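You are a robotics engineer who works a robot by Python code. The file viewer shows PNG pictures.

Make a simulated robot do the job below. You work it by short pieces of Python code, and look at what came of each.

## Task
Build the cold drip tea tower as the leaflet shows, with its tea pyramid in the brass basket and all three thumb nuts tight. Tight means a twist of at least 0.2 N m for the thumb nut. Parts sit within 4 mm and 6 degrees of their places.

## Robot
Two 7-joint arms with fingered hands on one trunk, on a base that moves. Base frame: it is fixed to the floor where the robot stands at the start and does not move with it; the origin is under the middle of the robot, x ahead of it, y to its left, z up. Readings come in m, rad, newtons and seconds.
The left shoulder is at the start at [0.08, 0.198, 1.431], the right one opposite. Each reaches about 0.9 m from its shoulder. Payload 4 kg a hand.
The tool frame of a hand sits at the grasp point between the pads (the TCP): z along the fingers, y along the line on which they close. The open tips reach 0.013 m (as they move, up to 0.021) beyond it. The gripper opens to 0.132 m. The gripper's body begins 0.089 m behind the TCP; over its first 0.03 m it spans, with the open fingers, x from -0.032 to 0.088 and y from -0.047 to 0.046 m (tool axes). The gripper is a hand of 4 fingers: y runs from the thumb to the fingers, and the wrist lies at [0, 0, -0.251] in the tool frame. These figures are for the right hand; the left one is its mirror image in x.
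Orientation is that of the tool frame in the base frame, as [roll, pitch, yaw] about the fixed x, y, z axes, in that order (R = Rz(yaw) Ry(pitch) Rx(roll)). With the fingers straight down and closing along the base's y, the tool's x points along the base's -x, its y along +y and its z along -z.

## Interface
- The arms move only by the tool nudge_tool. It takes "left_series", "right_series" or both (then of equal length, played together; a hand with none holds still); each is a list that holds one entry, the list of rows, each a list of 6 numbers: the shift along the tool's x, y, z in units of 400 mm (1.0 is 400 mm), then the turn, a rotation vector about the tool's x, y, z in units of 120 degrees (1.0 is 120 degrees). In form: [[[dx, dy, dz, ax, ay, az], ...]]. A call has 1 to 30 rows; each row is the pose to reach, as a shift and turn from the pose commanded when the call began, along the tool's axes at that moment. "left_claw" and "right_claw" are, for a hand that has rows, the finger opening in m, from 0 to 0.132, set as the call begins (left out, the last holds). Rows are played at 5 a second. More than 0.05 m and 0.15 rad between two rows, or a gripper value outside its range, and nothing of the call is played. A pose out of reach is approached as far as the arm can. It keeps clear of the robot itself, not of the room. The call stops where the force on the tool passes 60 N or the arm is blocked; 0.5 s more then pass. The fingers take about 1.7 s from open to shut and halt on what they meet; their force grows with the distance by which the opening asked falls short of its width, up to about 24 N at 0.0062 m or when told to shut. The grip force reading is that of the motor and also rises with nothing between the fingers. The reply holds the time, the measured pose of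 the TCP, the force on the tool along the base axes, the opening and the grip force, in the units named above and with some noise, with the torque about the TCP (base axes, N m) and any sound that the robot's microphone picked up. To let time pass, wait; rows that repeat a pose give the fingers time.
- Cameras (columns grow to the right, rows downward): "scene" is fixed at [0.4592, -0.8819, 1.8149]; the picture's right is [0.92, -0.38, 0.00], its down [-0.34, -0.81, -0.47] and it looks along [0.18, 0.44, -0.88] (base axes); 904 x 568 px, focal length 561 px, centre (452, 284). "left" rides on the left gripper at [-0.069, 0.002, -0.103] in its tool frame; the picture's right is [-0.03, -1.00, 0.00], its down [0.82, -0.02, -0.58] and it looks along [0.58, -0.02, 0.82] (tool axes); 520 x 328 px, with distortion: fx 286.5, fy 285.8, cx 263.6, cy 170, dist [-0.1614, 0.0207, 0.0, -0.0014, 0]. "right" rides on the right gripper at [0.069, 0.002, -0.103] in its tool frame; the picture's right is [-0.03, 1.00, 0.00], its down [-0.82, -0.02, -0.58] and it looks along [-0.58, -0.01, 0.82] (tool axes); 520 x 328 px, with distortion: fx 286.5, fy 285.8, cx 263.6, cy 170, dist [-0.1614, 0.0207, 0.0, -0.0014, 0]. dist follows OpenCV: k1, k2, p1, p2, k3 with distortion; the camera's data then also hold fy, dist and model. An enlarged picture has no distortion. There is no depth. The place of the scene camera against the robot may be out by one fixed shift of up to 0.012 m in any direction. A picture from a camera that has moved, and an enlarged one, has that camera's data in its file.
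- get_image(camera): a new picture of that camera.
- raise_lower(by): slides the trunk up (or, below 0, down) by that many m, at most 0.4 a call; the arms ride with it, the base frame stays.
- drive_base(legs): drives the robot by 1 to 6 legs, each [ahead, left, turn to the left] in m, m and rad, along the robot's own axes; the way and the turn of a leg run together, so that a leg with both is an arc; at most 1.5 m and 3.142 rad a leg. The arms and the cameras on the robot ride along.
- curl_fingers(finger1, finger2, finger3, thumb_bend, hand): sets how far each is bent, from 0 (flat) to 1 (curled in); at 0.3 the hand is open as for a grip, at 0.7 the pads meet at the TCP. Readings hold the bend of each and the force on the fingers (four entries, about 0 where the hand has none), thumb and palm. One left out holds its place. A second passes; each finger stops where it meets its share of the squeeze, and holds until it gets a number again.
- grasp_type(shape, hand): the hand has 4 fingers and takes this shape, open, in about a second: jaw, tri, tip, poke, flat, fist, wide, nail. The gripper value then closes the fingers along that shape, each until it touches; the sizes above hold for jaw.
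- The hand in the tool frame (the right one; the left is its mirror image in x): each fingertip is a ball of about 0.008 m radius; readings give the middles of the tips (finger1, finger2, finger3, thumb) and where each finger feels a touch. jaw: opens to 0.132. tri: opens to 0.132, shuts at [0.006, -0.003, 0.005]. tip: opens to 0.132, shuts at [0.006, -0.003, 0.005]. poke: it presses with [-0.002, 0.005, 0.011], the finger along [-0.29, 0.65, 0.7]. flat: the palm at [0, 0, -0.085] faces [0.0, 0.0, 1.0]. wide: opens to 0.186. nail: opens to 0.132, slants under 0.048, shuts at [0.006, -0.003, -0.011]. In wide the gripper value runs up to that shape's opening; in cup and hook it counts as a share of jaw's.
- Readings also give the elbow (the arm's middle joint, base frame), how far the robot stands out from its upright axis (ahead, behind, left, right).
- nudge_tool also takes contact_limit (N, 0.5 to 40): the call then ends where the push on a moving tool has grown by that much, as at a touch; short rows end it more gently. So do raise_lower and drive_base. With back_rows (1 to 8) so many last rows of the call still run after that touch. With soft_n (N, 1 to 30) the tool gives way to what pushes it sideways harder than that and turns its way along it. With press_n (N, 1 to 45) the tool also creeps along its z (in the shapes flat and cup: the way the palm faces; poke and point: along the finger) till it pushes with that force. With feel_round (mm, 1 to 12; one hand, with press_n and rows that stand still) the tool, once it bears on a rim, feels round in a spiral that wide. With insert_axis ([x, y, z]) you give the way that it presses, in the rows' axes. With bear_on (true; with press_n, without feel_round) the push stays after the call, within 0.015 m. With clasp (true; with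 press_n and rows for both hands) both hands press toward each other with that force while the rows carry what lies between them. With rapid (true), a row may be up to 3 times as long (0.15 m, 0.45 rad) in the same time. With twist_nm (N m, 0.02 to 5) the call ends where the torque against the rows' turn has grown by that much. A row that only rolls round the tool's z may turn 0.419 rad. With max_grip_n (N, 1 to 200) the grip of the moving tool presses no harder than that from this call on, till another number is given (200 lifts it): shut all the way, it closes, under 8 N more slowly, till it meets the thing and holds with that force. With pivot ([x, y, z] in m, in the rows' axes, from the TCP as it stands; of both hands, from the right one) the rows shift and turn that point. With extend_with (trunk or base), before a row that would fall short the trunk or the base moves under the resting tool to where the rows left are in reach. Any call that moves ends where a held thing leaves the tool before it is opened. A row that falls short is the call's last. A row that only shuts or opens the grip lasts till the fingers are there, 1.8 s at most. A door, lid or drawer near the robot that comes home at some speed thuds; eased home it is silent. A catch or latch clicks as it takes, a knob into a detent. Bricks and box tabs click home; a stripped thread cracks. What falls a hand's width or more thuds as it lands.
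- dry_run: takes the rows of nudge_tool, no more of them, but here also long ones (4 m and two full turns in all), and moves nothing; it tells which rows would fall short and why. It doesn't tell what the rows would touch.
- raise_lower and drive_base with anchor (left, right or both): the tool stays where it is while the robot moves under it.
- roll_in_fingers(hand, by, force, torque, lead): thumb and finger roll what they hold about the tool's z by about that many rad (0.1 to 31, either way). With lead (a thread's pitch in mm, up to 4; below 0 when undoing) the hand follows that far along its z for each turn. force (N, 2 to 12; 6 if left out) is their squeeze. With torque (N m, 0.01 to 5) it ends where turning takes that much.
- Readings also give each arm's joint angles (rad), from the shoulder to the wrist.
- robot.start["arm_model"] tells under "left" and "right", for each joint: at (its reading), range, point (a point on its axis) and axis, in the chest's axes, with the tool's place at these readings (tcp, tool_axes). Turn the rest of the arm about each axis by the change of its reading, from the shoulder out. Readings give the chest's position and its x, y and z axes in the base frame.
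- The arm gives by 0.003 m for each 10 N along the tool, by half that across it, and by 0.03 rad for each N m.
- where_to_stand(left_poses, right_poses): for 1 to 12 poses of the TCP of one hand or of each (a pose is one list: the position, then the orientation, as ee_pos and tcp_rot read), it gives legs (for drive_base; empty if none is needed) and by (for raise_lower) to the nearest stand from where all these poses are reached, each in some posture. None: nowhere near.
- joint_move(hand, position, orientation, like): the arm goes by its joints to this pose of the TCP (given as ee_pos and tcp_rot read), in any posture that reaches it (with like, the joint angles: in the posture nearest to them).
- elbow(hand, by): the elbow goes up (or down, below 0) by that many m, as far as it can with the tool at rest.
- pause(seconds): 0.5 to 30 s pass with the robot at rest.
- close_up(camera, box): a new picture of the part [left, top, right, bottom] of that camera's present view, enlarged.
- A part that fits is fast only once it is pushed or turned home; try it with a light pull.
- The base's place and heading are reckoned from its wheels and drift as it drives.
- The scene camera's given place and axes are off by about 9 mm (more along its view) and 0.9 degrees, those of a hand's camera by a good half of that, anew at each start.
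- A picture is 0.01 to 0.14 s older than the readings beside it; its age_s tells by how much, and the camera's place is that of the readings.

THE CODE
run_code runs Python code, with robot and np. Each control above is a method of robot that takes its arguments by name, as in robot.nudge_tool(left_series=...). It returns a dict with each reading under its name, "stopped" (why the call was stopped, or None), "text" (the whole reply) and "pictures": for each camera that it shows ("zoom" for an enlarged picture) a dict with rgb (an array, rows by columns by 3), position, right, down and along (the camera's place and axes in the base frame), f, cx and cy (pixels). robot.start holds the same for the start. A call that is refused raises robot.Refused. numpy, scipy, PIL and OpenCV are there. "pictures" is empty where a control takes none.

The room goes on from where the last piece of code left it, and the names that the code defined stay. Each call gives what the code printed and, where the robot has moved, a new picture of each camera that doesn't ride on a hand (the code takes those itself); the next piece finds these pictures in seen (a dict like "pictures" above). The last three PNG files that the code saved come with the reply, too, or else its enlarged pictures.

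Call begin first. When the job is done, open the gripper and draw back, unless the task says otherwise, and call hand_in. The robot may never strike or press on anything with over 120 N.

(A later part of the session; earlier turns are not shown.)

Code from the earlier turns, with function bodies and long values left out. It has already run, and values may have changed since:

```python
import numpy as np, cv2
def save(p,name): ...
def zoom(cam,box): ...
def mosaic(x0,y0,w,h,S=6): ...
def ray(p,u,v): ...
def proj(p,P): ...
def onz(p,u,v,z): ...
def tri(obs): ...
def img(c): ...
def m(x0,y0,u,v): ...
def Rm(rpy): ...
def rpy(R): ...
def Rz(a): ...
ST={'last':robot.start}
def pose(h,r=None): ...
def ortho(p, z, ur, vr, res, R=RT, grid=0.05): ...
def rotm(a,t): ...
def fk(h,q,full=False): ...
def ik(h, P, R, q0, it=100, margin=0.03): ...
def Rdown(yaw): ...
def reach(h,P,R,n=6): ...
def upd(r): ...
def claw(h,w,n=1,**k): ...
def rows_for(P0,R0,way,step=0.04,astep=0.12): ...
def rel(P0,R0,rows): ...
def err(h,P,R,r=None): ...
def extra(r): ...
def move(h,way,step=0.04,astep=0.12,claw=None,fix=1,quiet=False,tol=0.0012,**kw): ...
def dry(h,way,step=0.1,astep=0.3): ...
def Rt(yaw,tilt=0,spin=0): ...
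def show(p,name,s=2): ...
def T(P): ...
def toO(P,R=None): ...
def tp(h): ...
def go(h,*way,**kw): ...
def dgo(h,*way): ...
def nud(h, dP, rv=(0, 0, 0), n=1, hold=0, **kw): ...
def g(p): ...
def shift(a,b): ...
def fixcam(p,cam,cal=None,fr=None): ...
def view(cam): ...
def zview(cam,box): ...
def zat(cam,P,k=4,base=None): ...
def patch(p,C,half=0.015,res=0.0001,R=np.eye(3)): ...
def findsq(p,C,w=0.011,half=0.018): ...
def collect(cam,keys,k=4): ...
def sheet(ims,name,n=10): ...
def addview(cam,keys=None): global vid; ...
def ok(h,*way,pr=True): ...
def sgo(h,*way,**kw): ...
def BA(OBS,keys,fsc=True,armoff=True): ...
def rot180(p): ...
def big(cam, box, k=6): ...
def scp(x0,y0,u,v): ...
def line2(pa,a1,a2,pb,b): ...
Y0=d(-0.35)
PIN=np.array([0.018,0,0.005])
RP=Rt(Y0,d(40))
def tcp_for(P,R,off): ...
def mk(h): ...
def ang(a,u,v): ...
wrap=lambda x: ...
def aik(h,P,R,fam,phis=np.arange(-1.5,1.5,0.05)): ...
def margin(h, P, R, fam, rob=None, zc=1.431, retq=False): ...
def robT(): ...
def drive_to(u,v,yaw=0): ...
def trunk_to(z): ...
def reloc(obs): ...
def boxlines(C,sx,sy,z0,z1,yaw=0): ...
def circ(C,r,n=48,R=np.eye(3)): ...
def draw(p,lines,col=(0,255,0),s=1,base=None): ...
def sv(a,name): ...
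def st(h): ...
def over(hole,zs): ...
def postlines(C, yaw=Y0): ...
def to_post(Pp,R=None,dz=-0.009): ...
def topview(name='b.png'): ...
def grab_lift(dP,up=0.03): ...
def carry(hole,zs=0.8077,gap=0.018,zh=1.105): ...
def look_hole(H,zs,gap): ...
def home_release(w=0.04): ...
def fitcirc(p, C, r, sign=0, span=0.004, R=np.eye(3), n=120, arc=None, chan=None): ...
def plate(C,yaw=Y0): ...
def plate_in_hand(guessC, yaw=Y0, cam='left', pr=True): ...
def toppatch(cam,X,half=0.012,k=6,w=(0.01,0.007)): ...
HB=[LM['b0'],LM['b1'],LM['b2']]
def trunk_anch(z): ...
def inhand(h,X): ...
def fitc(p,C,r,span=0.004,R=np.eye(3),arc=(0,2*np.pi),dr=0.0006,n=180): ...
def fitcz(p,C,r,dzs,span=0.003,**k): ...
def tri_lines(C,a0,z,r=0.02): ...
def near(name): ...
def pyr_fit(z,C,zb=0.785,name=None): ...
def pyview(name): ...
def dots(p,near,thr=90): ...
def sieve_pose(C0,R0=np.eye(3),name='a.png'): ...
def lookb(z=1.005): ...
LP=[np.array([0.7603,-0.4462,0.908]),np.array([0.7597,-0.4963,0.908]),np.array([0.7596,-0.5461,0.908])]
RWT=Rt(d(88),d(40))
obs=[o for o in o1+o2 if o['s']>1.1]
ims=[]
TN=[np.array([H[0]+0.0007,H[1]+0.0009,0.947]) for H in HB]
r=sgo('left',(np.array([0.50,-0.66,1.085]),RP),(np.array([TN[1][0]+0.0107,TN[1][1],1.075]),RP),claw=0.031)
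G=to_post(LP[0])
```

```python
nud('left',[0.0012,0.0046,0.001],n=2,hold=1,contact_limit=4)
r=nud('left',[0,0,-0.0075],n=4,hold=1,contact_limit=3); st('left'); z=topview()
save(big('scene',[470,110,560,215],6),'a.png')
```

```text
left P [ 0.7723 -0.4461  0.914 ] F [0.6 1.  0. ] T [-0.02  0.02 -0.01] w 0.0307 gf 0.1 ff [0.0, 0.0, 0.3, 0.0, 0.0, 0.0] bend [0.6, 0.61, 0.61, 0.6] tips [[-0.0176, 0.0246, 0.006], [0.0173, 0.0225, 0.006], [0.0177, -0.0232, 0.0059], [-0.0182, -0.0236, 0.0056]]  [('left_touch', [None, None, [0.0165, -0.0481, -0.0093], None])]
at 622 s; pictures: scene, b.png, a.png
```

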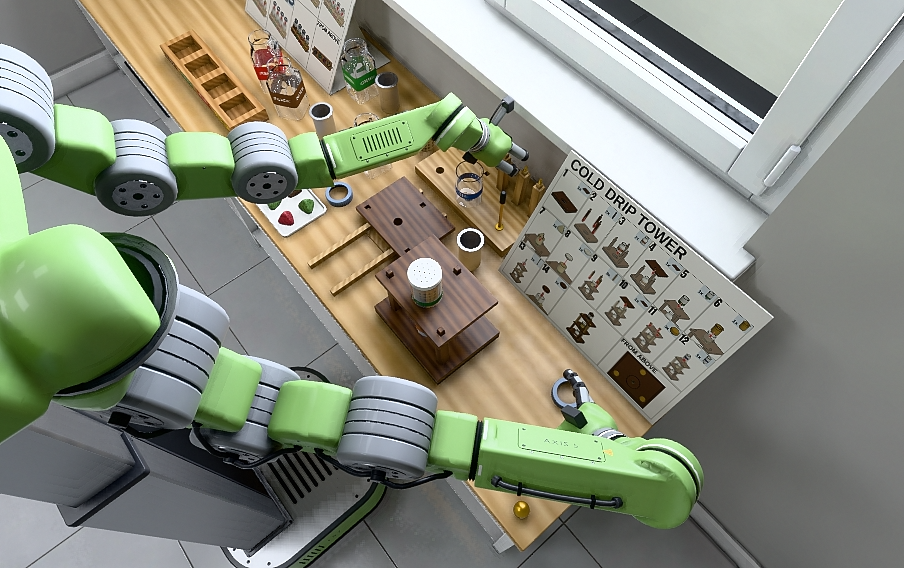

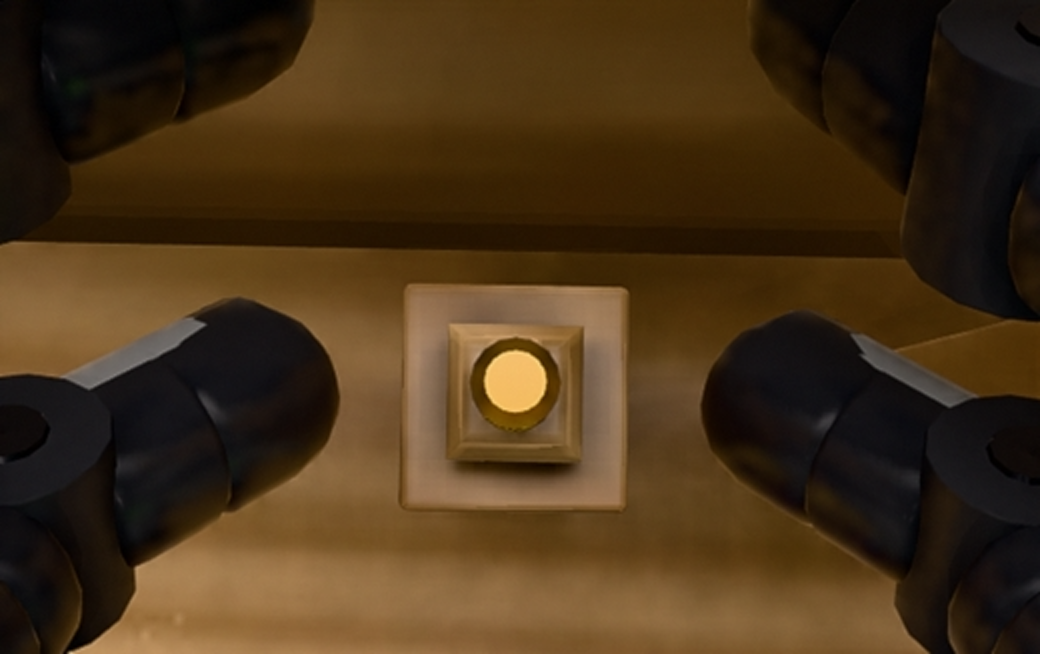

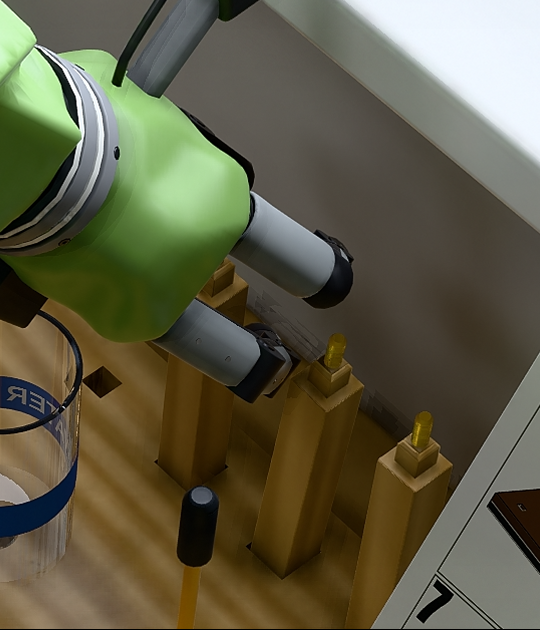

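```python
nud('left',[0,0.0004,0]); 
claw('left',0.0,n=3,max_grip_n=200); st('left'); Pg=tp('left')[0]; topview('b.png')
r=nud('left',[0,0,0.032],n=8,contact_limit=8); st('left'); topview('c.png')
save(big('scene',[470,110,560,215],6),'a.png')
```

```text
left P [ 0.7716 -0.4448  0.9125] F [-0.1 -0.1  0.2] T [-0.    0.02 -0.01] w 0.0049 gf 23.9 ff [0.0, 21.6, 21.5, 0.1, 0.0, 0.0] bend [0.72, 0.67, 0.67, 0.71] tips [[-0.0182, 0.0035, 0.0044], [0.018, 0.0139, 0.0035], [0.0183, -0.012, 0.0046], [-0.0181, -0.0053, 0.0042]]  [('left_touch', [None, [0.0181, 0.0093, 0.0037], [0.0185, -0.0091, 0.0043], None])]
left P [ 0.7732 -0.4454  0.9449] F [ 0.1 -0.3  0.3] T [ 0.02 -0.02  0.02] w 0.0049 gf 24.6 ff [0.0, 21.6, 21.5, 0.1, 0.0, 0.1] bend [0.72, 0.67, 0.67, 0.71] tips [[-0.0182, 0.0035, 0.0044], [0.018, 0.0139, 0.0035], [0.0181, -0.0147, 0.0036], [-0.0181, -0.0053, 0.0042]]  [('left_touch', [None, [0.0189, 0.0091, 0.0035], [0.0179, -0.0088, 0.0038], None])]
at 627 s; pictures: scene, b.png, c.png, a.png
```

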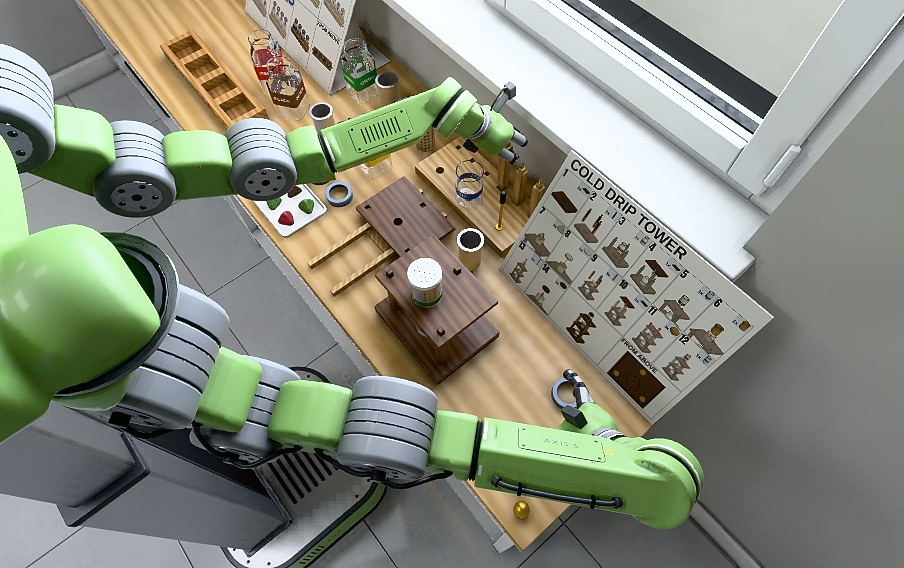

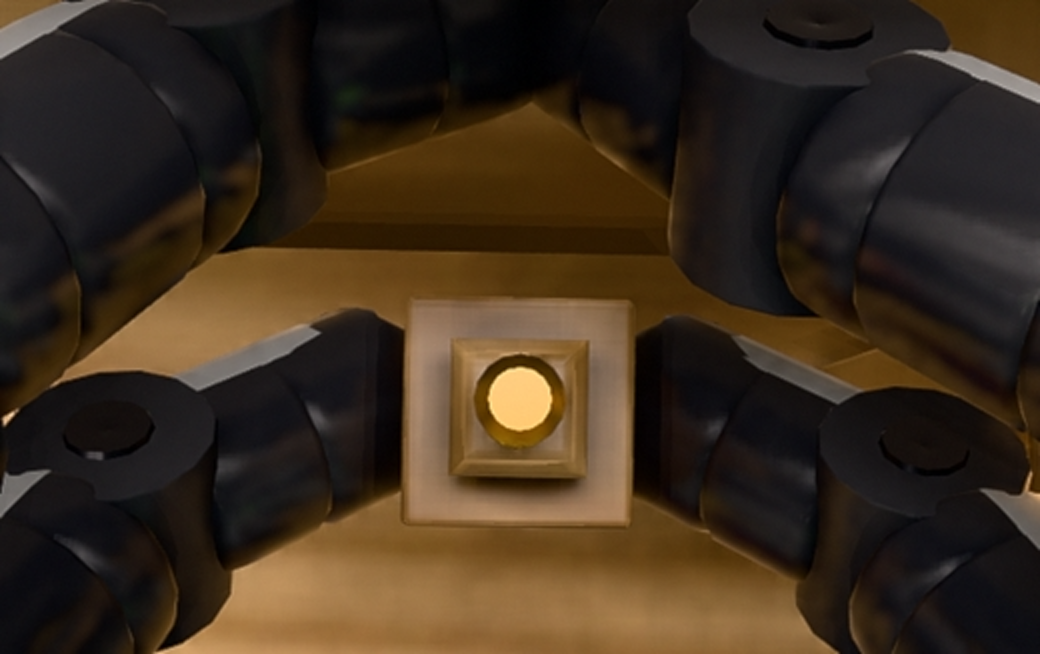

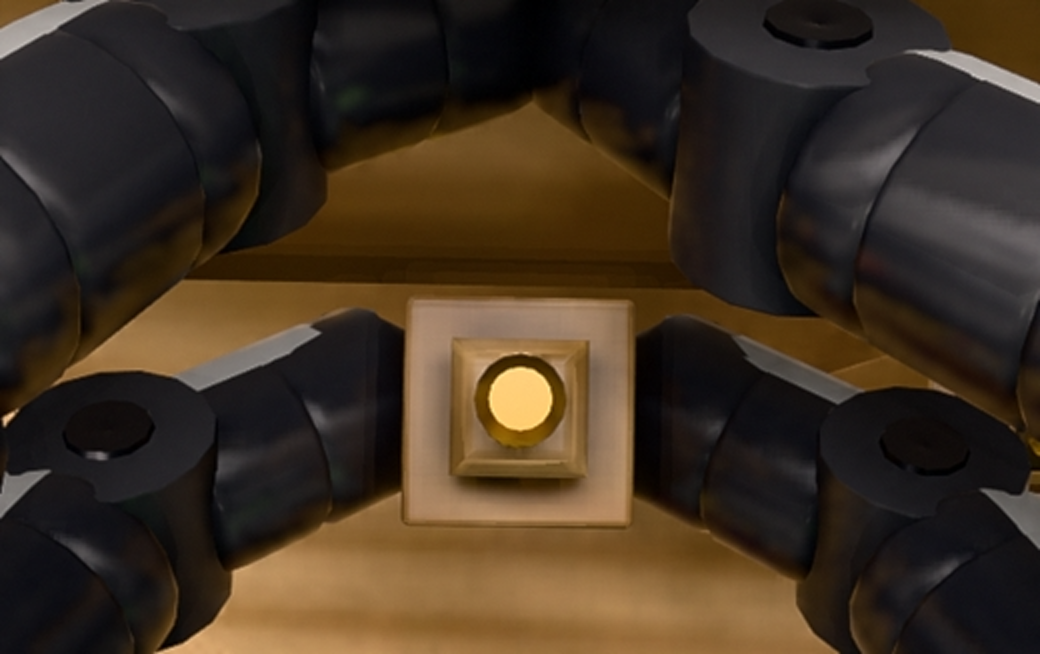

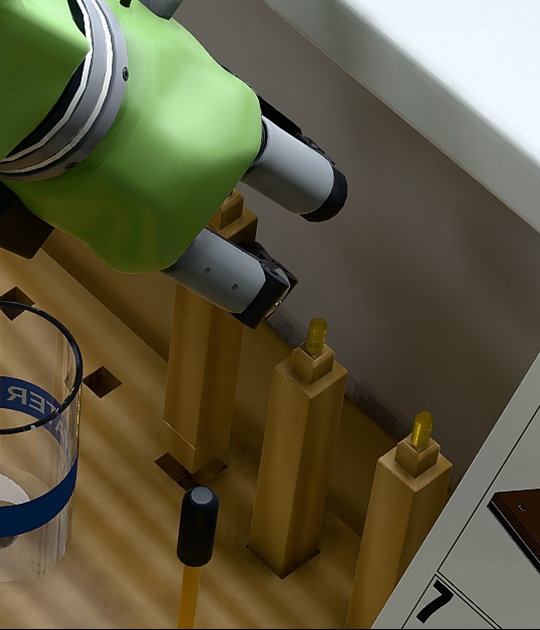

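```python
def lpost(C,yaw=Y0): # C = middle of the bottom face
    return boxlines(C,0.018,0.018,C[2],C[2]+0.114,yaw)
def look_tenon(i,zb,name='a.png',k=5):
    T=TN[i]; b=view('right'); u,v=proj(b,T+[0,0,0.035]); s=286*0.075/np.linalg.norm(T-b['position'])
    z=rot180(big('right',[u-43,v-s,u+43,v+s],6))
    sv(draw(z,boxlines(T,0.01,0.01,0.934,0.947,Y0)+lpost(np.array([T[0],T[1],zb])),s=2),name); return z
P=tp('left')[0]
r=sgo('left',(P+[-0.022,0,0.005],RP),[P[0]-0.024,P[1],1.085],[0.62,-0.46,1.085],[0.56,-0.60,1.085],[0.51,-0.672,1.085],[TN[1][0]+0.012,TN[1][1],1.085],[TN[1][0]+0.012,TN[1][1],1.073],step=0.025); st('left')
z=look_tenon(1,tp('left')[0][2]-0.1185); topview('b.png')
sc=big('scene',[410,290,480,360],6); sv(draw(sc,boxlines(TN[1],0.01,0.01,0.934,0.947,Y0)+lpost(np.array([TN[1][0],TN[1][1],tp('left')[0][2]-0.1185])),s=2),'c.png')
```

```text
left at [ 0.4174 -0.6738  1.0755] err mm [-0.1  3.1 -2.5] deg [ 0.2  0.3 -0. ] F [-0.7  1.1  9. ] w 0.005
left P [ 0.4174 -0.6738  1.0755] F [-0.7  1.1  9. ] T [ 0.07  0.09 -0.01] w 0.005 gf 24.3 ff [0.0, 23.6, 22.7, 0.0, 0.0, 0.0] bend [0.72, 0.67, 0.67, 0.71] tips [[-0.0182, 0.0035, 0.0044], [0.018, 0.0139, 0.0035], [0.0181, -0.0147, 0.0036], [-0.0181, -0.0053, 0.0042]]  [('left_touch', [None, [0.0175, 0.0088, 0.0041], [0.0185, -0.0089, 0.0041], None])]
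at 635 s; pictures: scene, a.png, b.png, c.png
```

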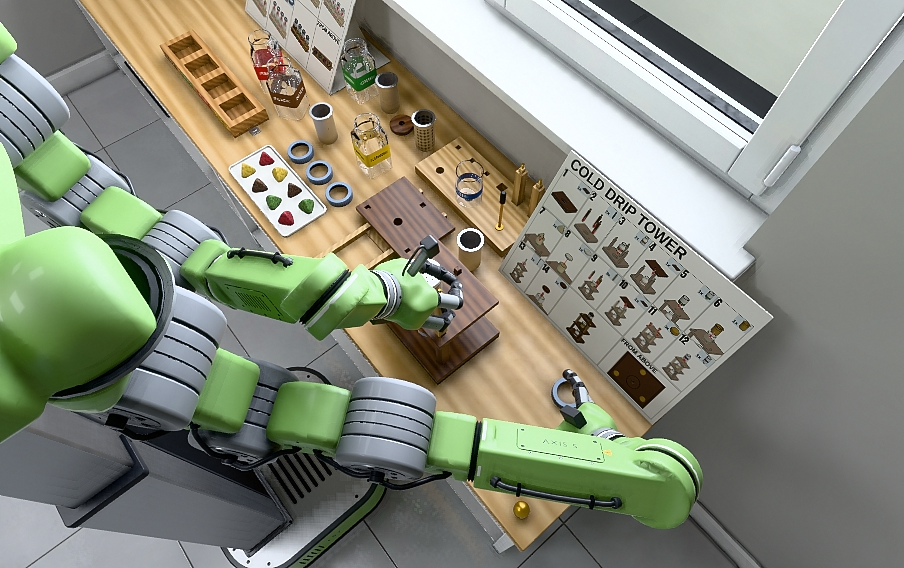

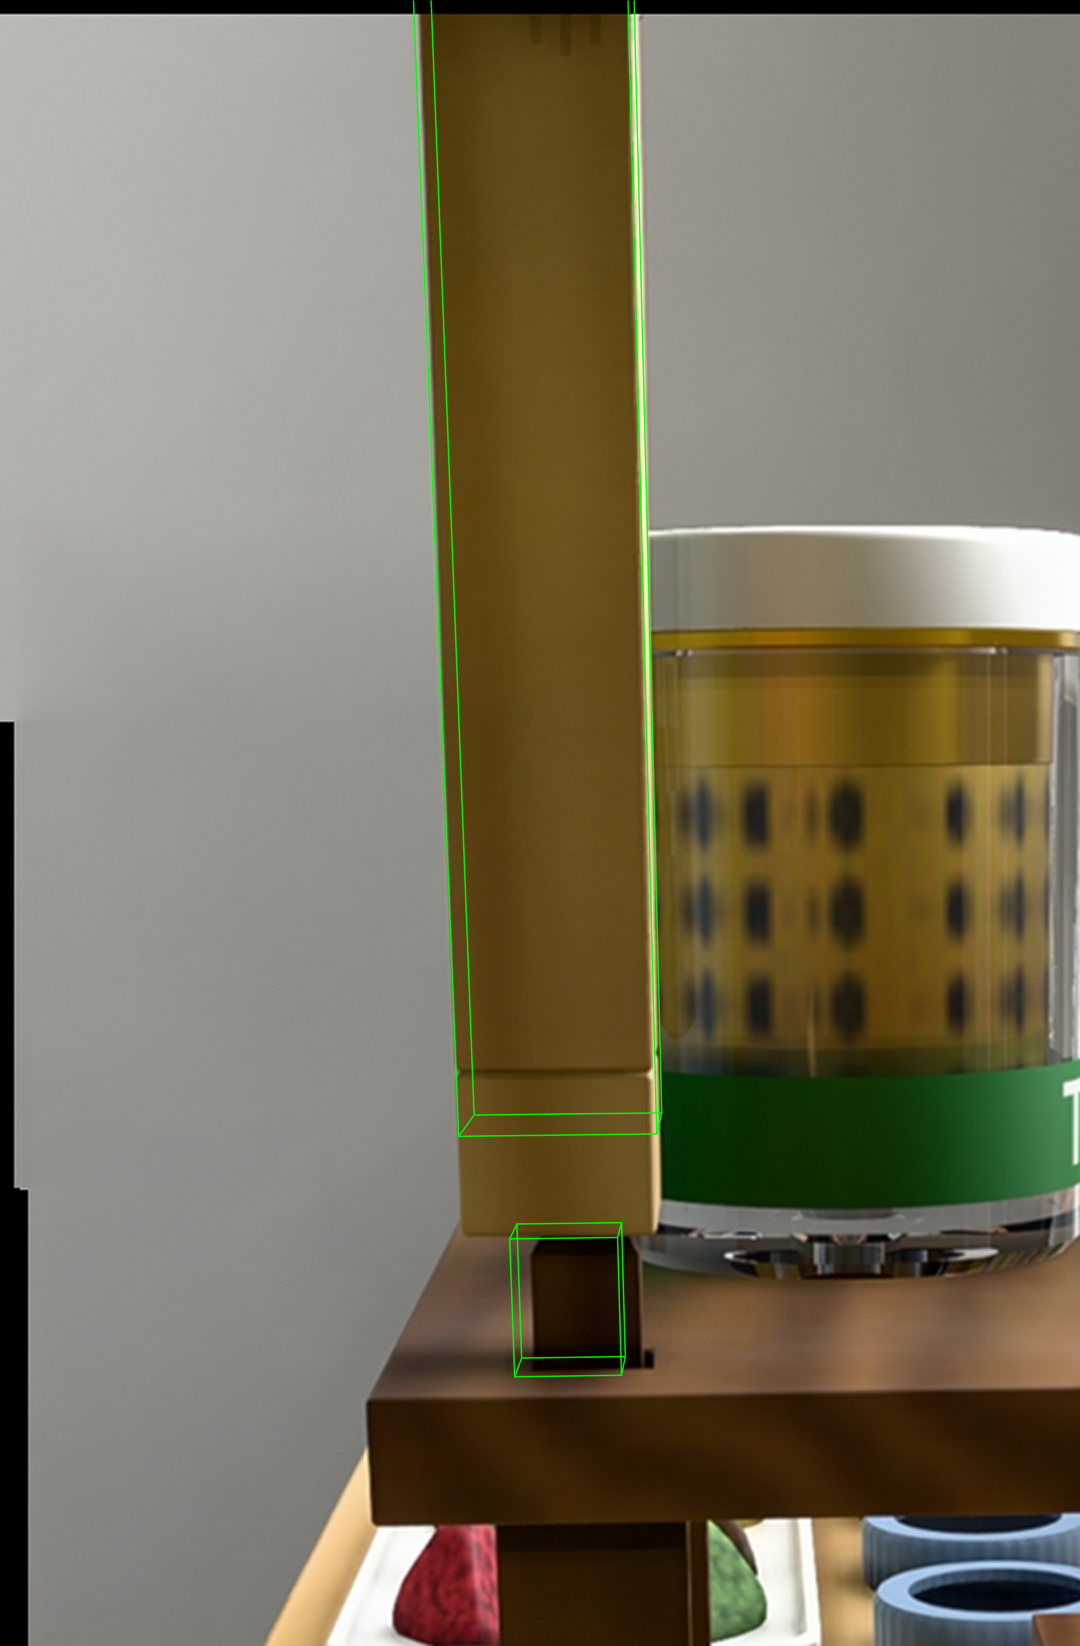

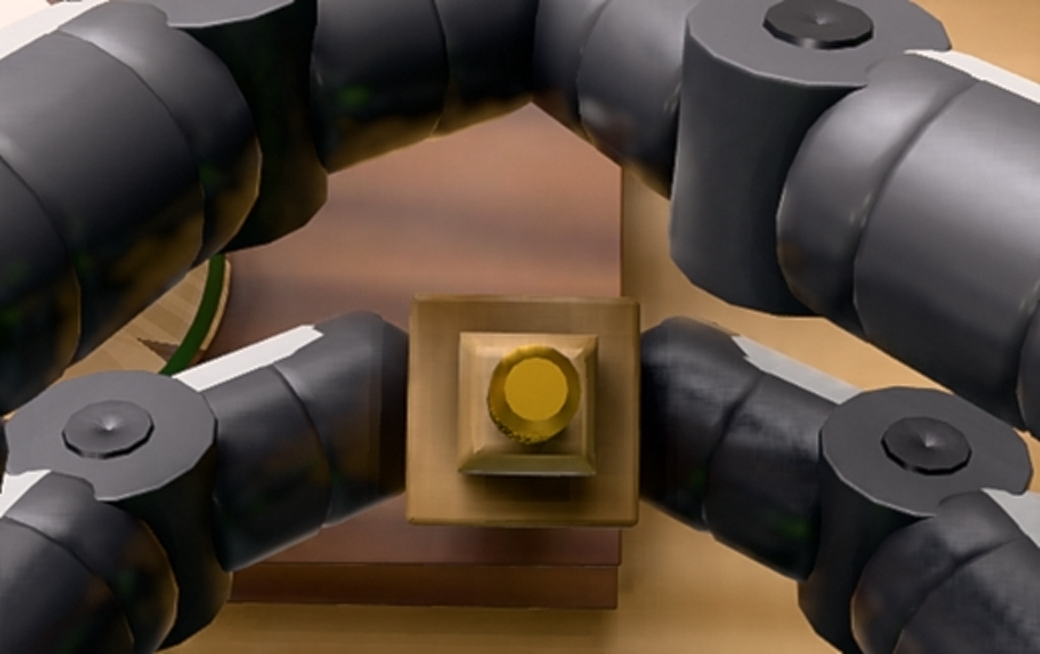

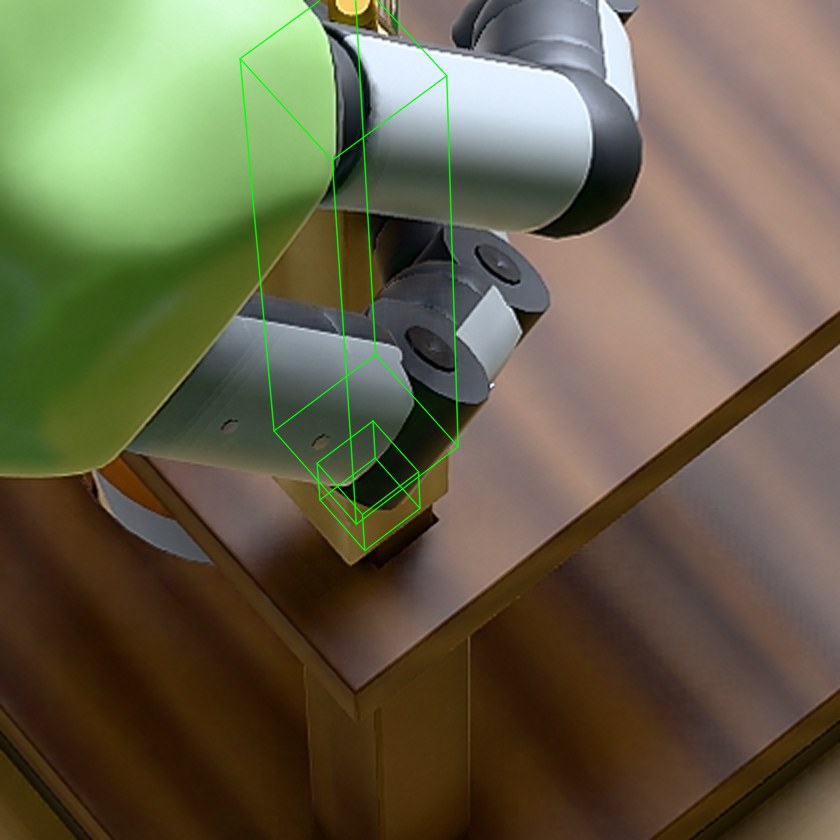

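```python
r=nud('left',[0,0,0.008],n=2,hold=2); st('left')
def lpost(C,yaw=Y0): # C = middle of the bottom face
    return boxlines(C,0.018,0.018,C[2],C[2]+0.124,yaw)
z=look_tenon(1,tp('left')[0][2]-0.1285); topview('b.png')
```

```text
left P [ 0.4161 -0.6731  1.077 ] F [ 0.2 -0.7 -0.1] T [-0.03  0.01 -0.05] w 0.005 gf 23.9 ff [0.0, 22.4, 22.5, 0.0, 0.1, 0.0] bend [0.72, 0.67, 0.67, 0.71] tips [[-0.0182, 0.0035, 0.0044], [0.018, 0.0139, 0.0035], [0.0181, -0.0147, 0.0036], [-0.0181, -0.0053, 0.0042]]  [('left_touch', [None, [0.0184, 0.0094, 0.0044], [0.0183, -0.0096, 0.0036], None])]
at 636 s; pictures: scene, a.png, b.png
```

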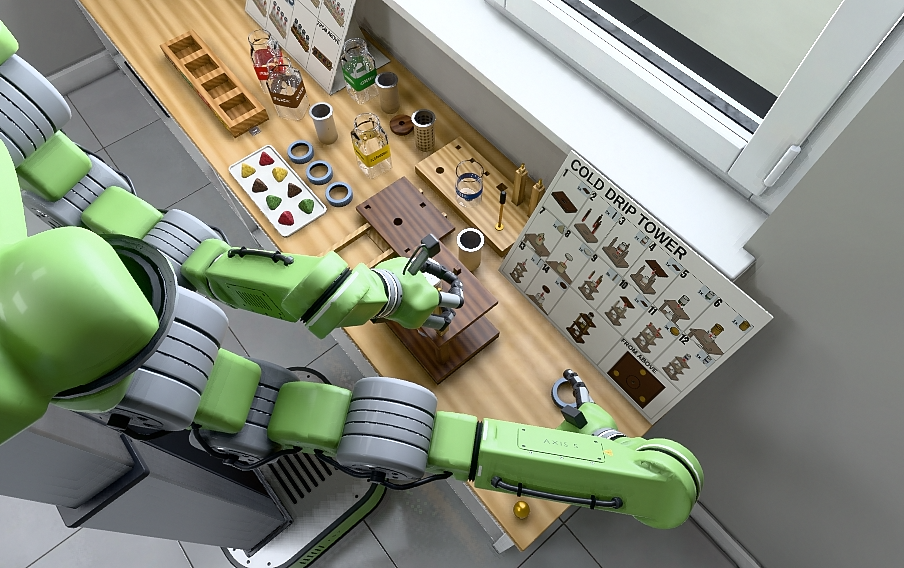

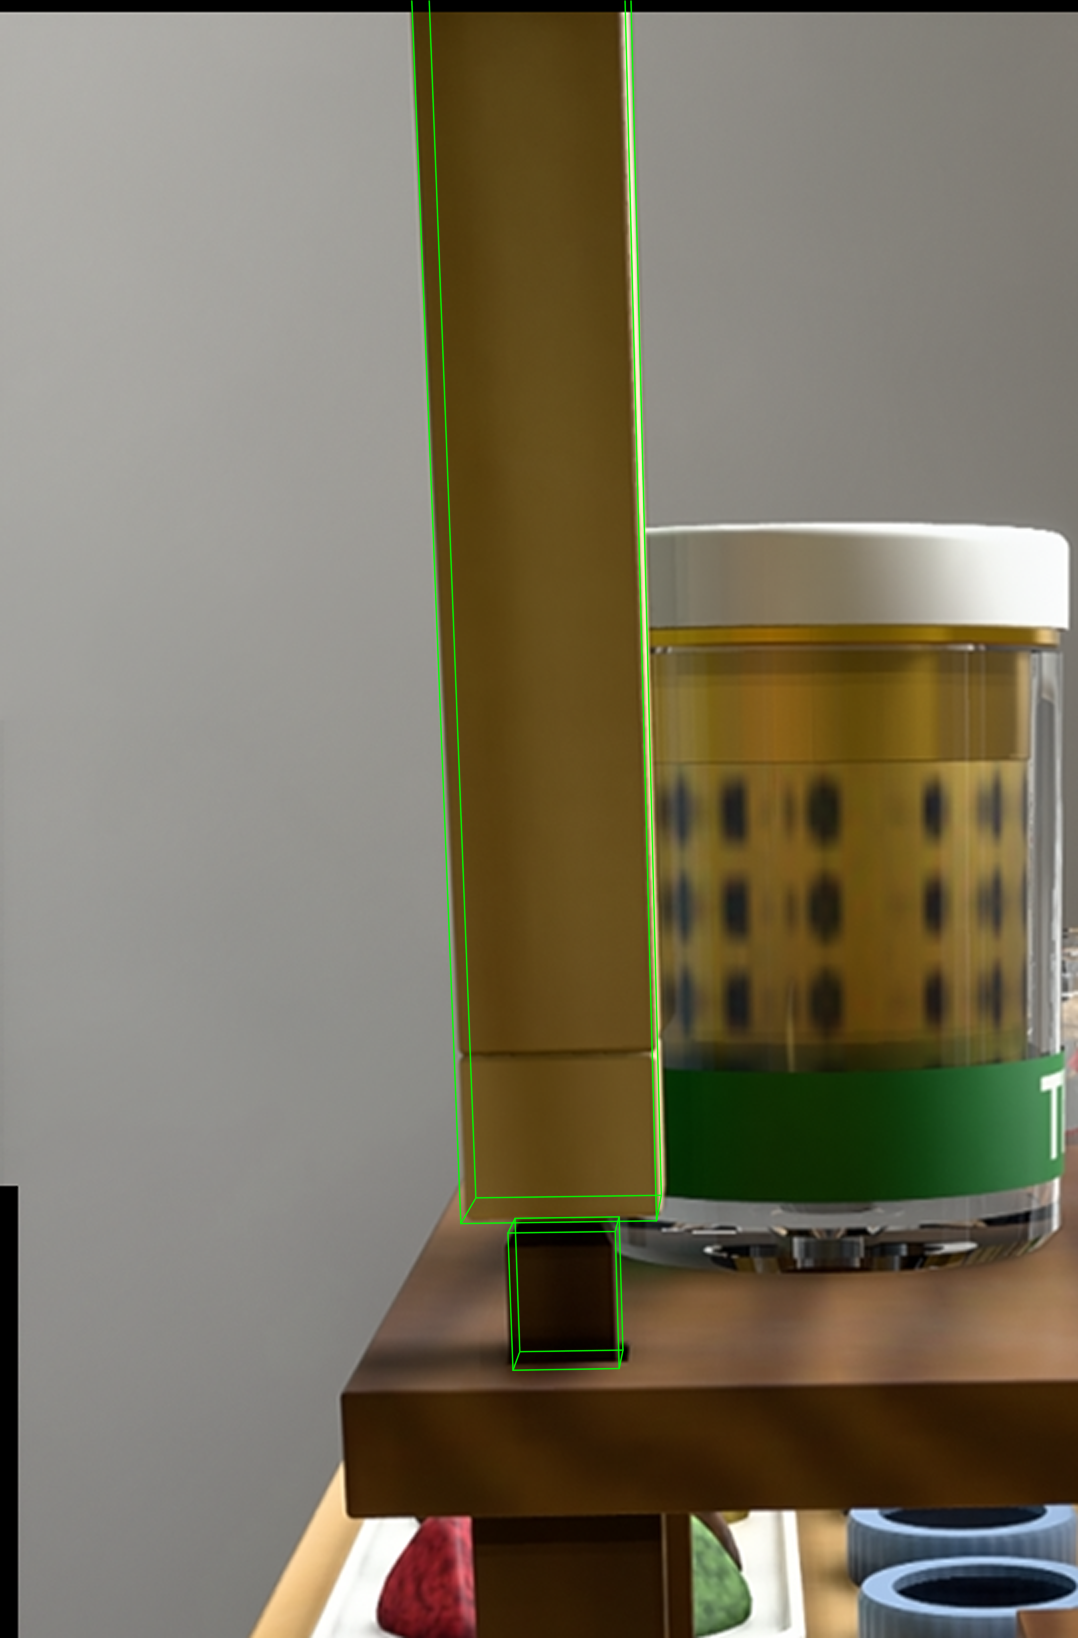

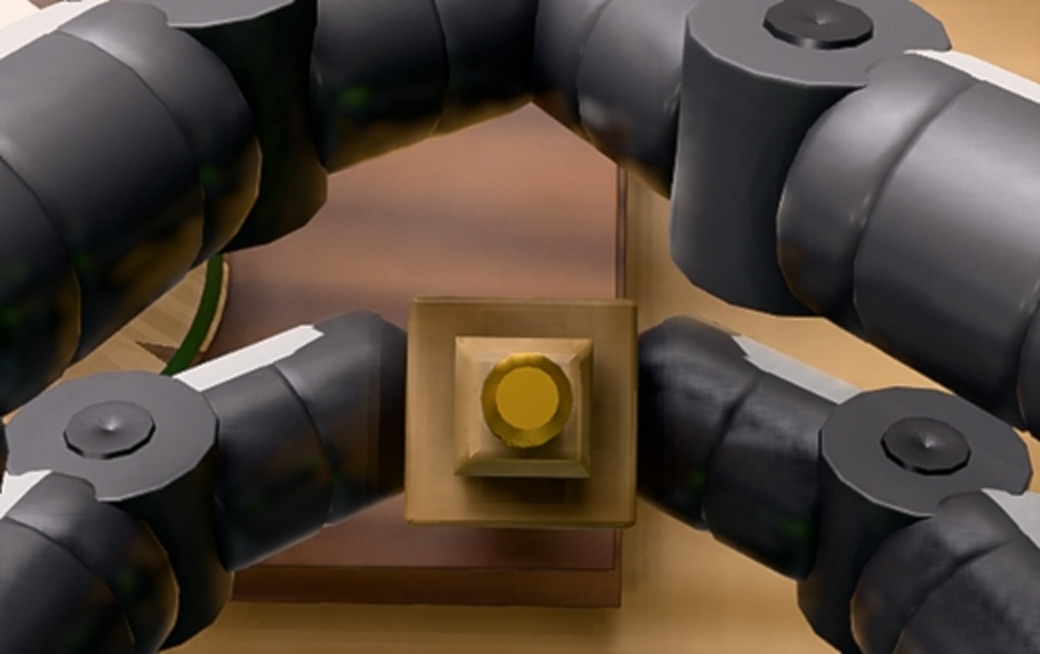

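```python
def post_axis(z,sh,sd,wpx,L=0.124,s=2):
    # z: topview picture; sh, sd: centres of shoulder and stud top (pixels of the 2x picture); wpx: width of the shoulder
    dep=z['f']*s*0.018/wpx
    def pt(uv,dp):
        r_=ray(z,(uv[0]+0.5)/s-0.5,(uv[1]+0.5)/s-0.5); return z['position']+r_*dp/(r_@z['along'])
    A=pt(sh,dep); B=pt(sd,dep-0.0245); ax=(B-A)/np.linalg.norm(B-A)
    return A,ax,A-ax*L
z=topview('b.png')
A,ax,Bt=post_axis(z,(521.5,412),(526.5,397.5),229); print(A,np.degrees(ax[:2]),Bt)
e=onz(z,620/2,550/2,0.934); f_=onz(z,520/2,570/2,0.934); print('tenon from edges',f_[0]+0.020,e[1]+0.018)
sc=big('scene',[420,305,465,350],6); sv(draw(sc,boxlines(TN[1],0.01,0.01,0.934,0.947,Y0)+lpost(np.array([TN[1][0],TN[1][1],0.9485])),s=3),'c.png'); show(sc,'a.png',3)
```

```text
[ 0.4054 -0.6731  1.0731] [-0.1172 -0.4473] [ 0.4057 -0.6721  0.9491]
tenon from edges 0.4056462397488495 -0.6720029670211203
at 636 s; pictures: b.png, c.png, a.png
```

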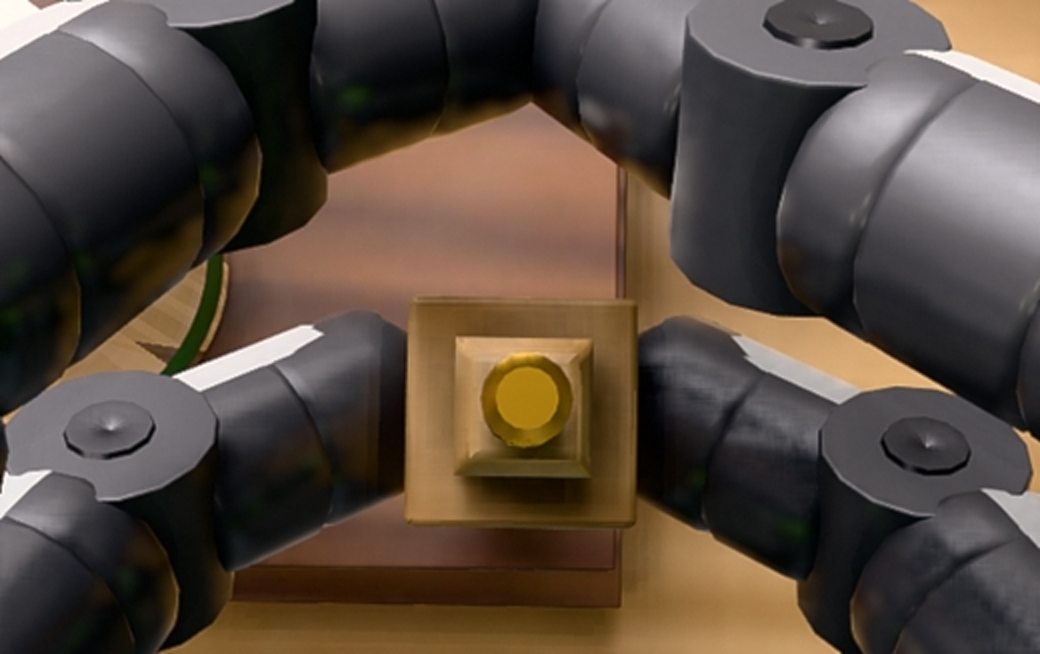

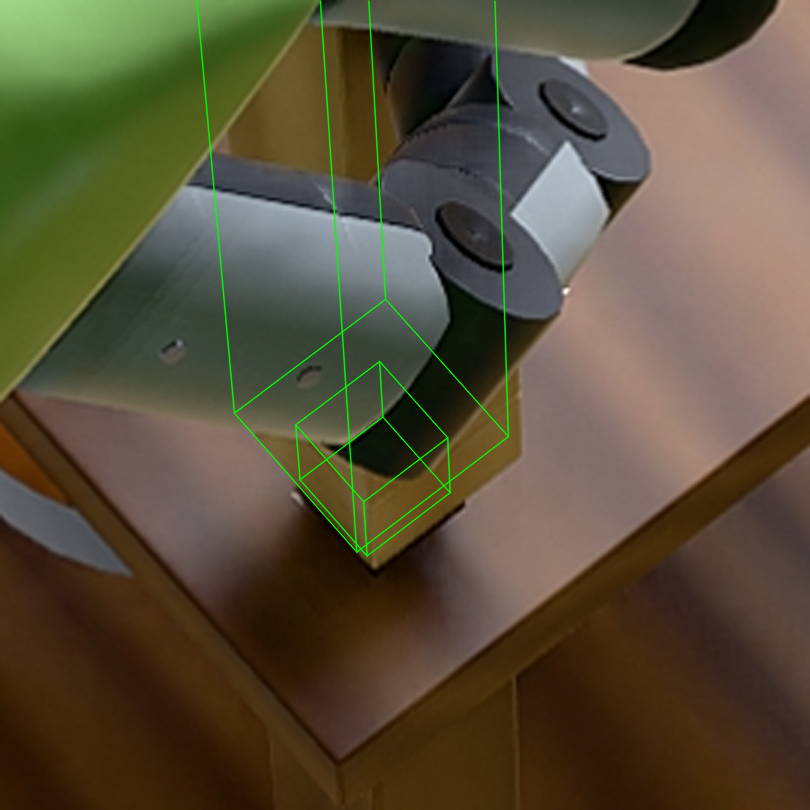

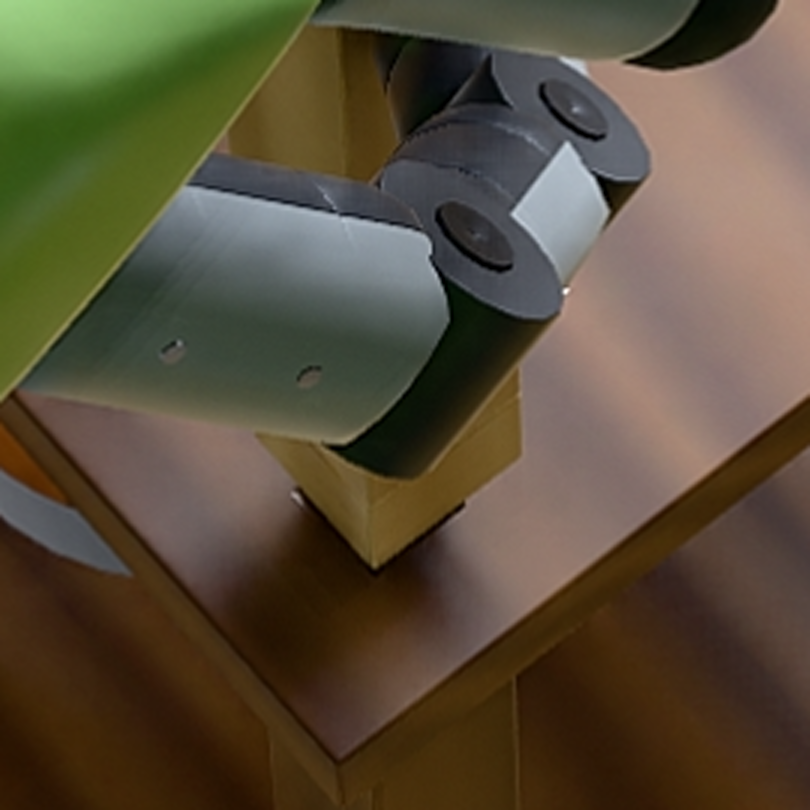

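```python
r=nud('left',[0.0002,0,-0.018],n=18,hold=1,contact_limit=4); st('left')
def look_low(i,name='a.png',dz=0.012):
    T=TN[i]; z=rot180(zat('right',T+[0,0,dz],5)); sv(draw(z,boxlines(T,0.018,0.018,0.934,1.058,Y0),s=2),name); return z
look_low(1); topview('b.png')
```

```text
! stopped in row 19 (left hand): the force on the tool changed by as much as was asked; the commanded pose now lies on the row's line, as far along as the tool got stopped in row 19 (left hand): the force on the tool changed by as much as was asked; the commanded pose now lies on the row's line, as far along as the tool got
left P [ 0.4173 -0.6731  1.0623] F [0.2 0.6 0.8] T [-0.02  0.02  0.  ] w 0.005 gf 23.6 ff [0.0, 22.6, 22.4, 0.0, 0.2, 0.1] bend [0.72, 0.67, 0.67, 0.71] tips [[-0.0182, 0.0035, 0.0044], [0.018, 0.0139, 0.0035], [0.0181, -0.0147, 0.0036], [-0.0181, -0.0053, 0.0042]] stopped in row 19 (left hand): the force on the tool changed by as much as was asked; the commanded pose now lies on the row's line, as far along as the tool got [('left_touch', [None, [0.0185, 0.0091, 0.0041], [0.0176, -0.0091, 0.0038], None])]
at 640 s; pictures: scene, a.png, b.png
```

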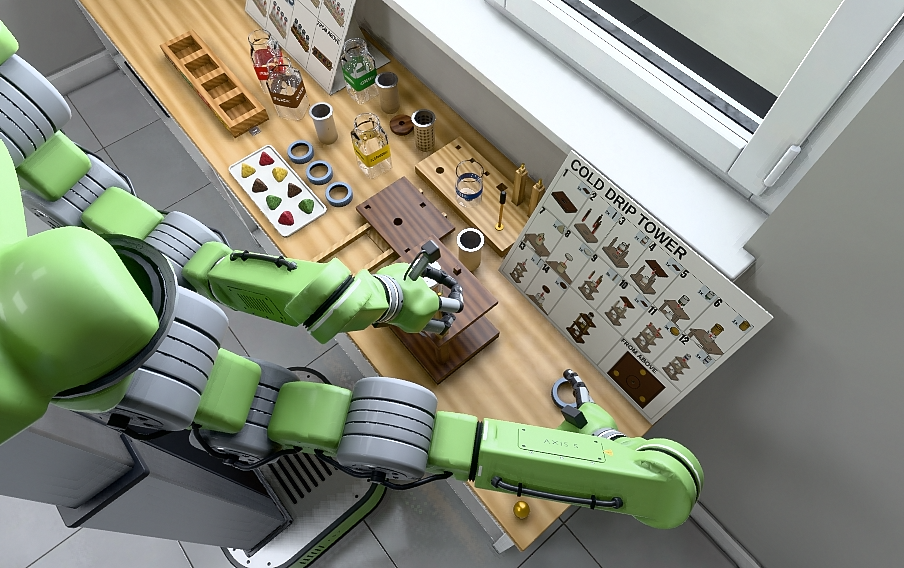

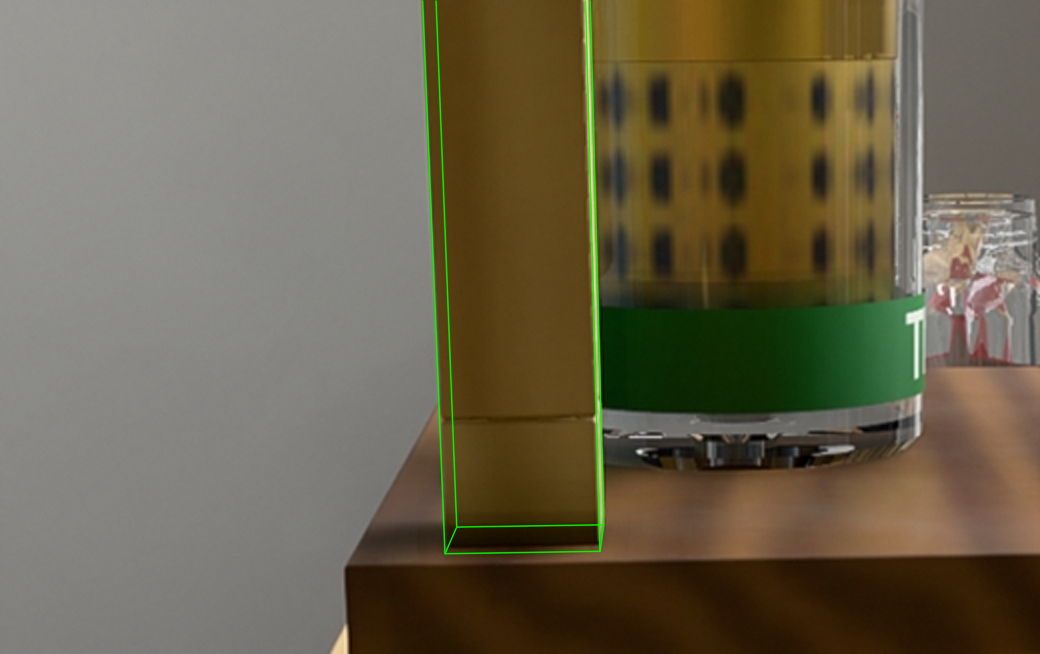

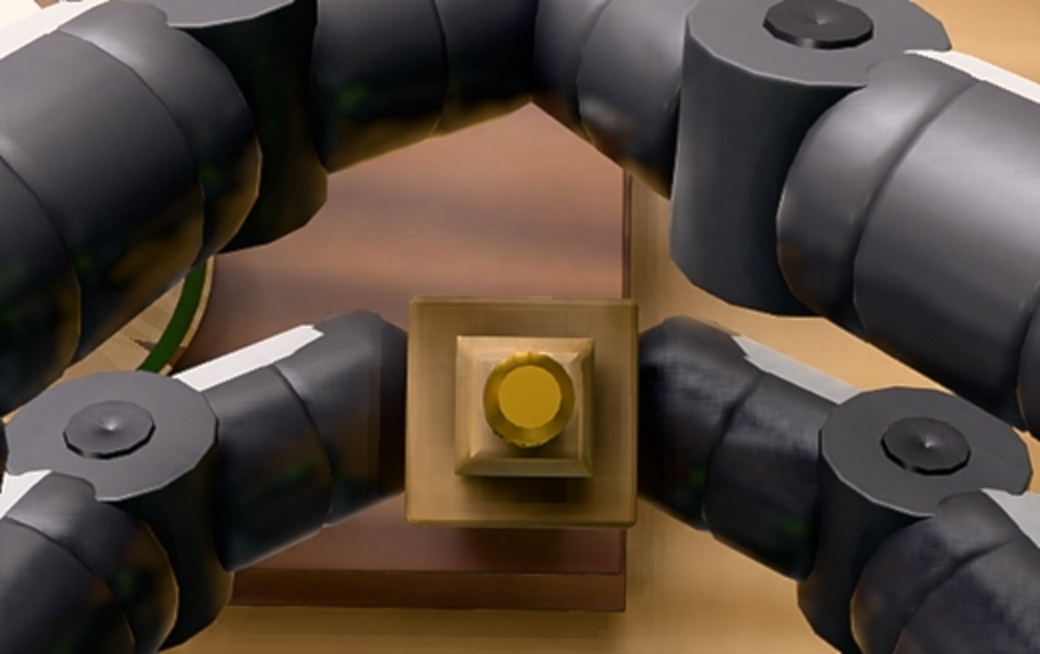

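```python
home_release(0.04); st('left')
save(rot180(zview('right',[130,120,400,320])),'c.png')
def to_lpost(Pp,R=None,dv=0.001,du=0.001):
    R=RP if R is None else R
    G=tcp_for(Pp+[du,dv,-0.009],R,PIN)
    P=tp('left')[0]
    if sgo('left',np.array([P[0],P[1],max(P[2],1.12)]),np.array([0.58,-0.50,1.12]),(np.array([0.66,G[1],1.04]),R),G+[-0.012,0,0.065],G+[0,0,0.04],claw=0.029,step=0.03) is None: return
    return G
G=to_lpost(LP[1]); print(G); st('left'); z=topview()
```

```text
left P [ 0.418  -0.6731  1.0617] F [-0.7  0.6  8.1] T [ 0.05  0.11 -0.01] w 0.005 gf 23.8 ff [0.0, 23.4, 22.7, 0.0, 0.1, 0.1] bend [0.72, 0.67, 0.67, 0.71] tips [[-0.0182, 0.0035, 0.0044], [0.018, 0.0139, 0.0035], [0.0181, -0.0147, 0.0036], [-0.0181, -0.0053, 0.0042]]  [('left_touch', [None, [0.0179, 0.0092, 0.0043], [0.0178, -0.0096, 0.0036], None])]
left P [ 0.4161 -0.6739  1.1228] F [-0.   0.5 -0.1] T [ 0.03  0.01 -0.04] w 0.0403 gf 0.1 ff [0.0, 0.0, 0.1, 0.1, 0.0, 0.0] bend [0.58, 0.58, 0.58, 0.58] tips [[-0.0176, 0.0282, 0.0047], [0.0176, 0.0279, 0.0055], [0.0179, -0.0285, 0.0054], [-0.0184, -0.0281, 0.0047]]  []
left at [ 0.7718 -0.4976  0.9543] err mm [-0.5  2.3  0.1] deg [0.1 0.2 0.1] F [-0.1 -0.1 -0.1] w 0.0299
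[ 0.7713 -0.4954  0.9144]
left P [ 0.7718 -0.4976  0.9543] F [-0.1 -0.1 -0.1] T [-0.02 -0.04  0.  ] w 0.0299 gf 0.2 ff [0.0, 0.1, 0.1, 0.0, 0.0, 0.1] bend [0.61, 0.61, 0.62, 0.61] tips [[-0.0184, 0.0232, 0.0051], [0.018, 0.023, 0.005], [0.0179, -0.0218, 0.0052], [-0.0189, -0.0217, 0.005]]  []
at 651 s; pictures: scene, c.png, b.png
```

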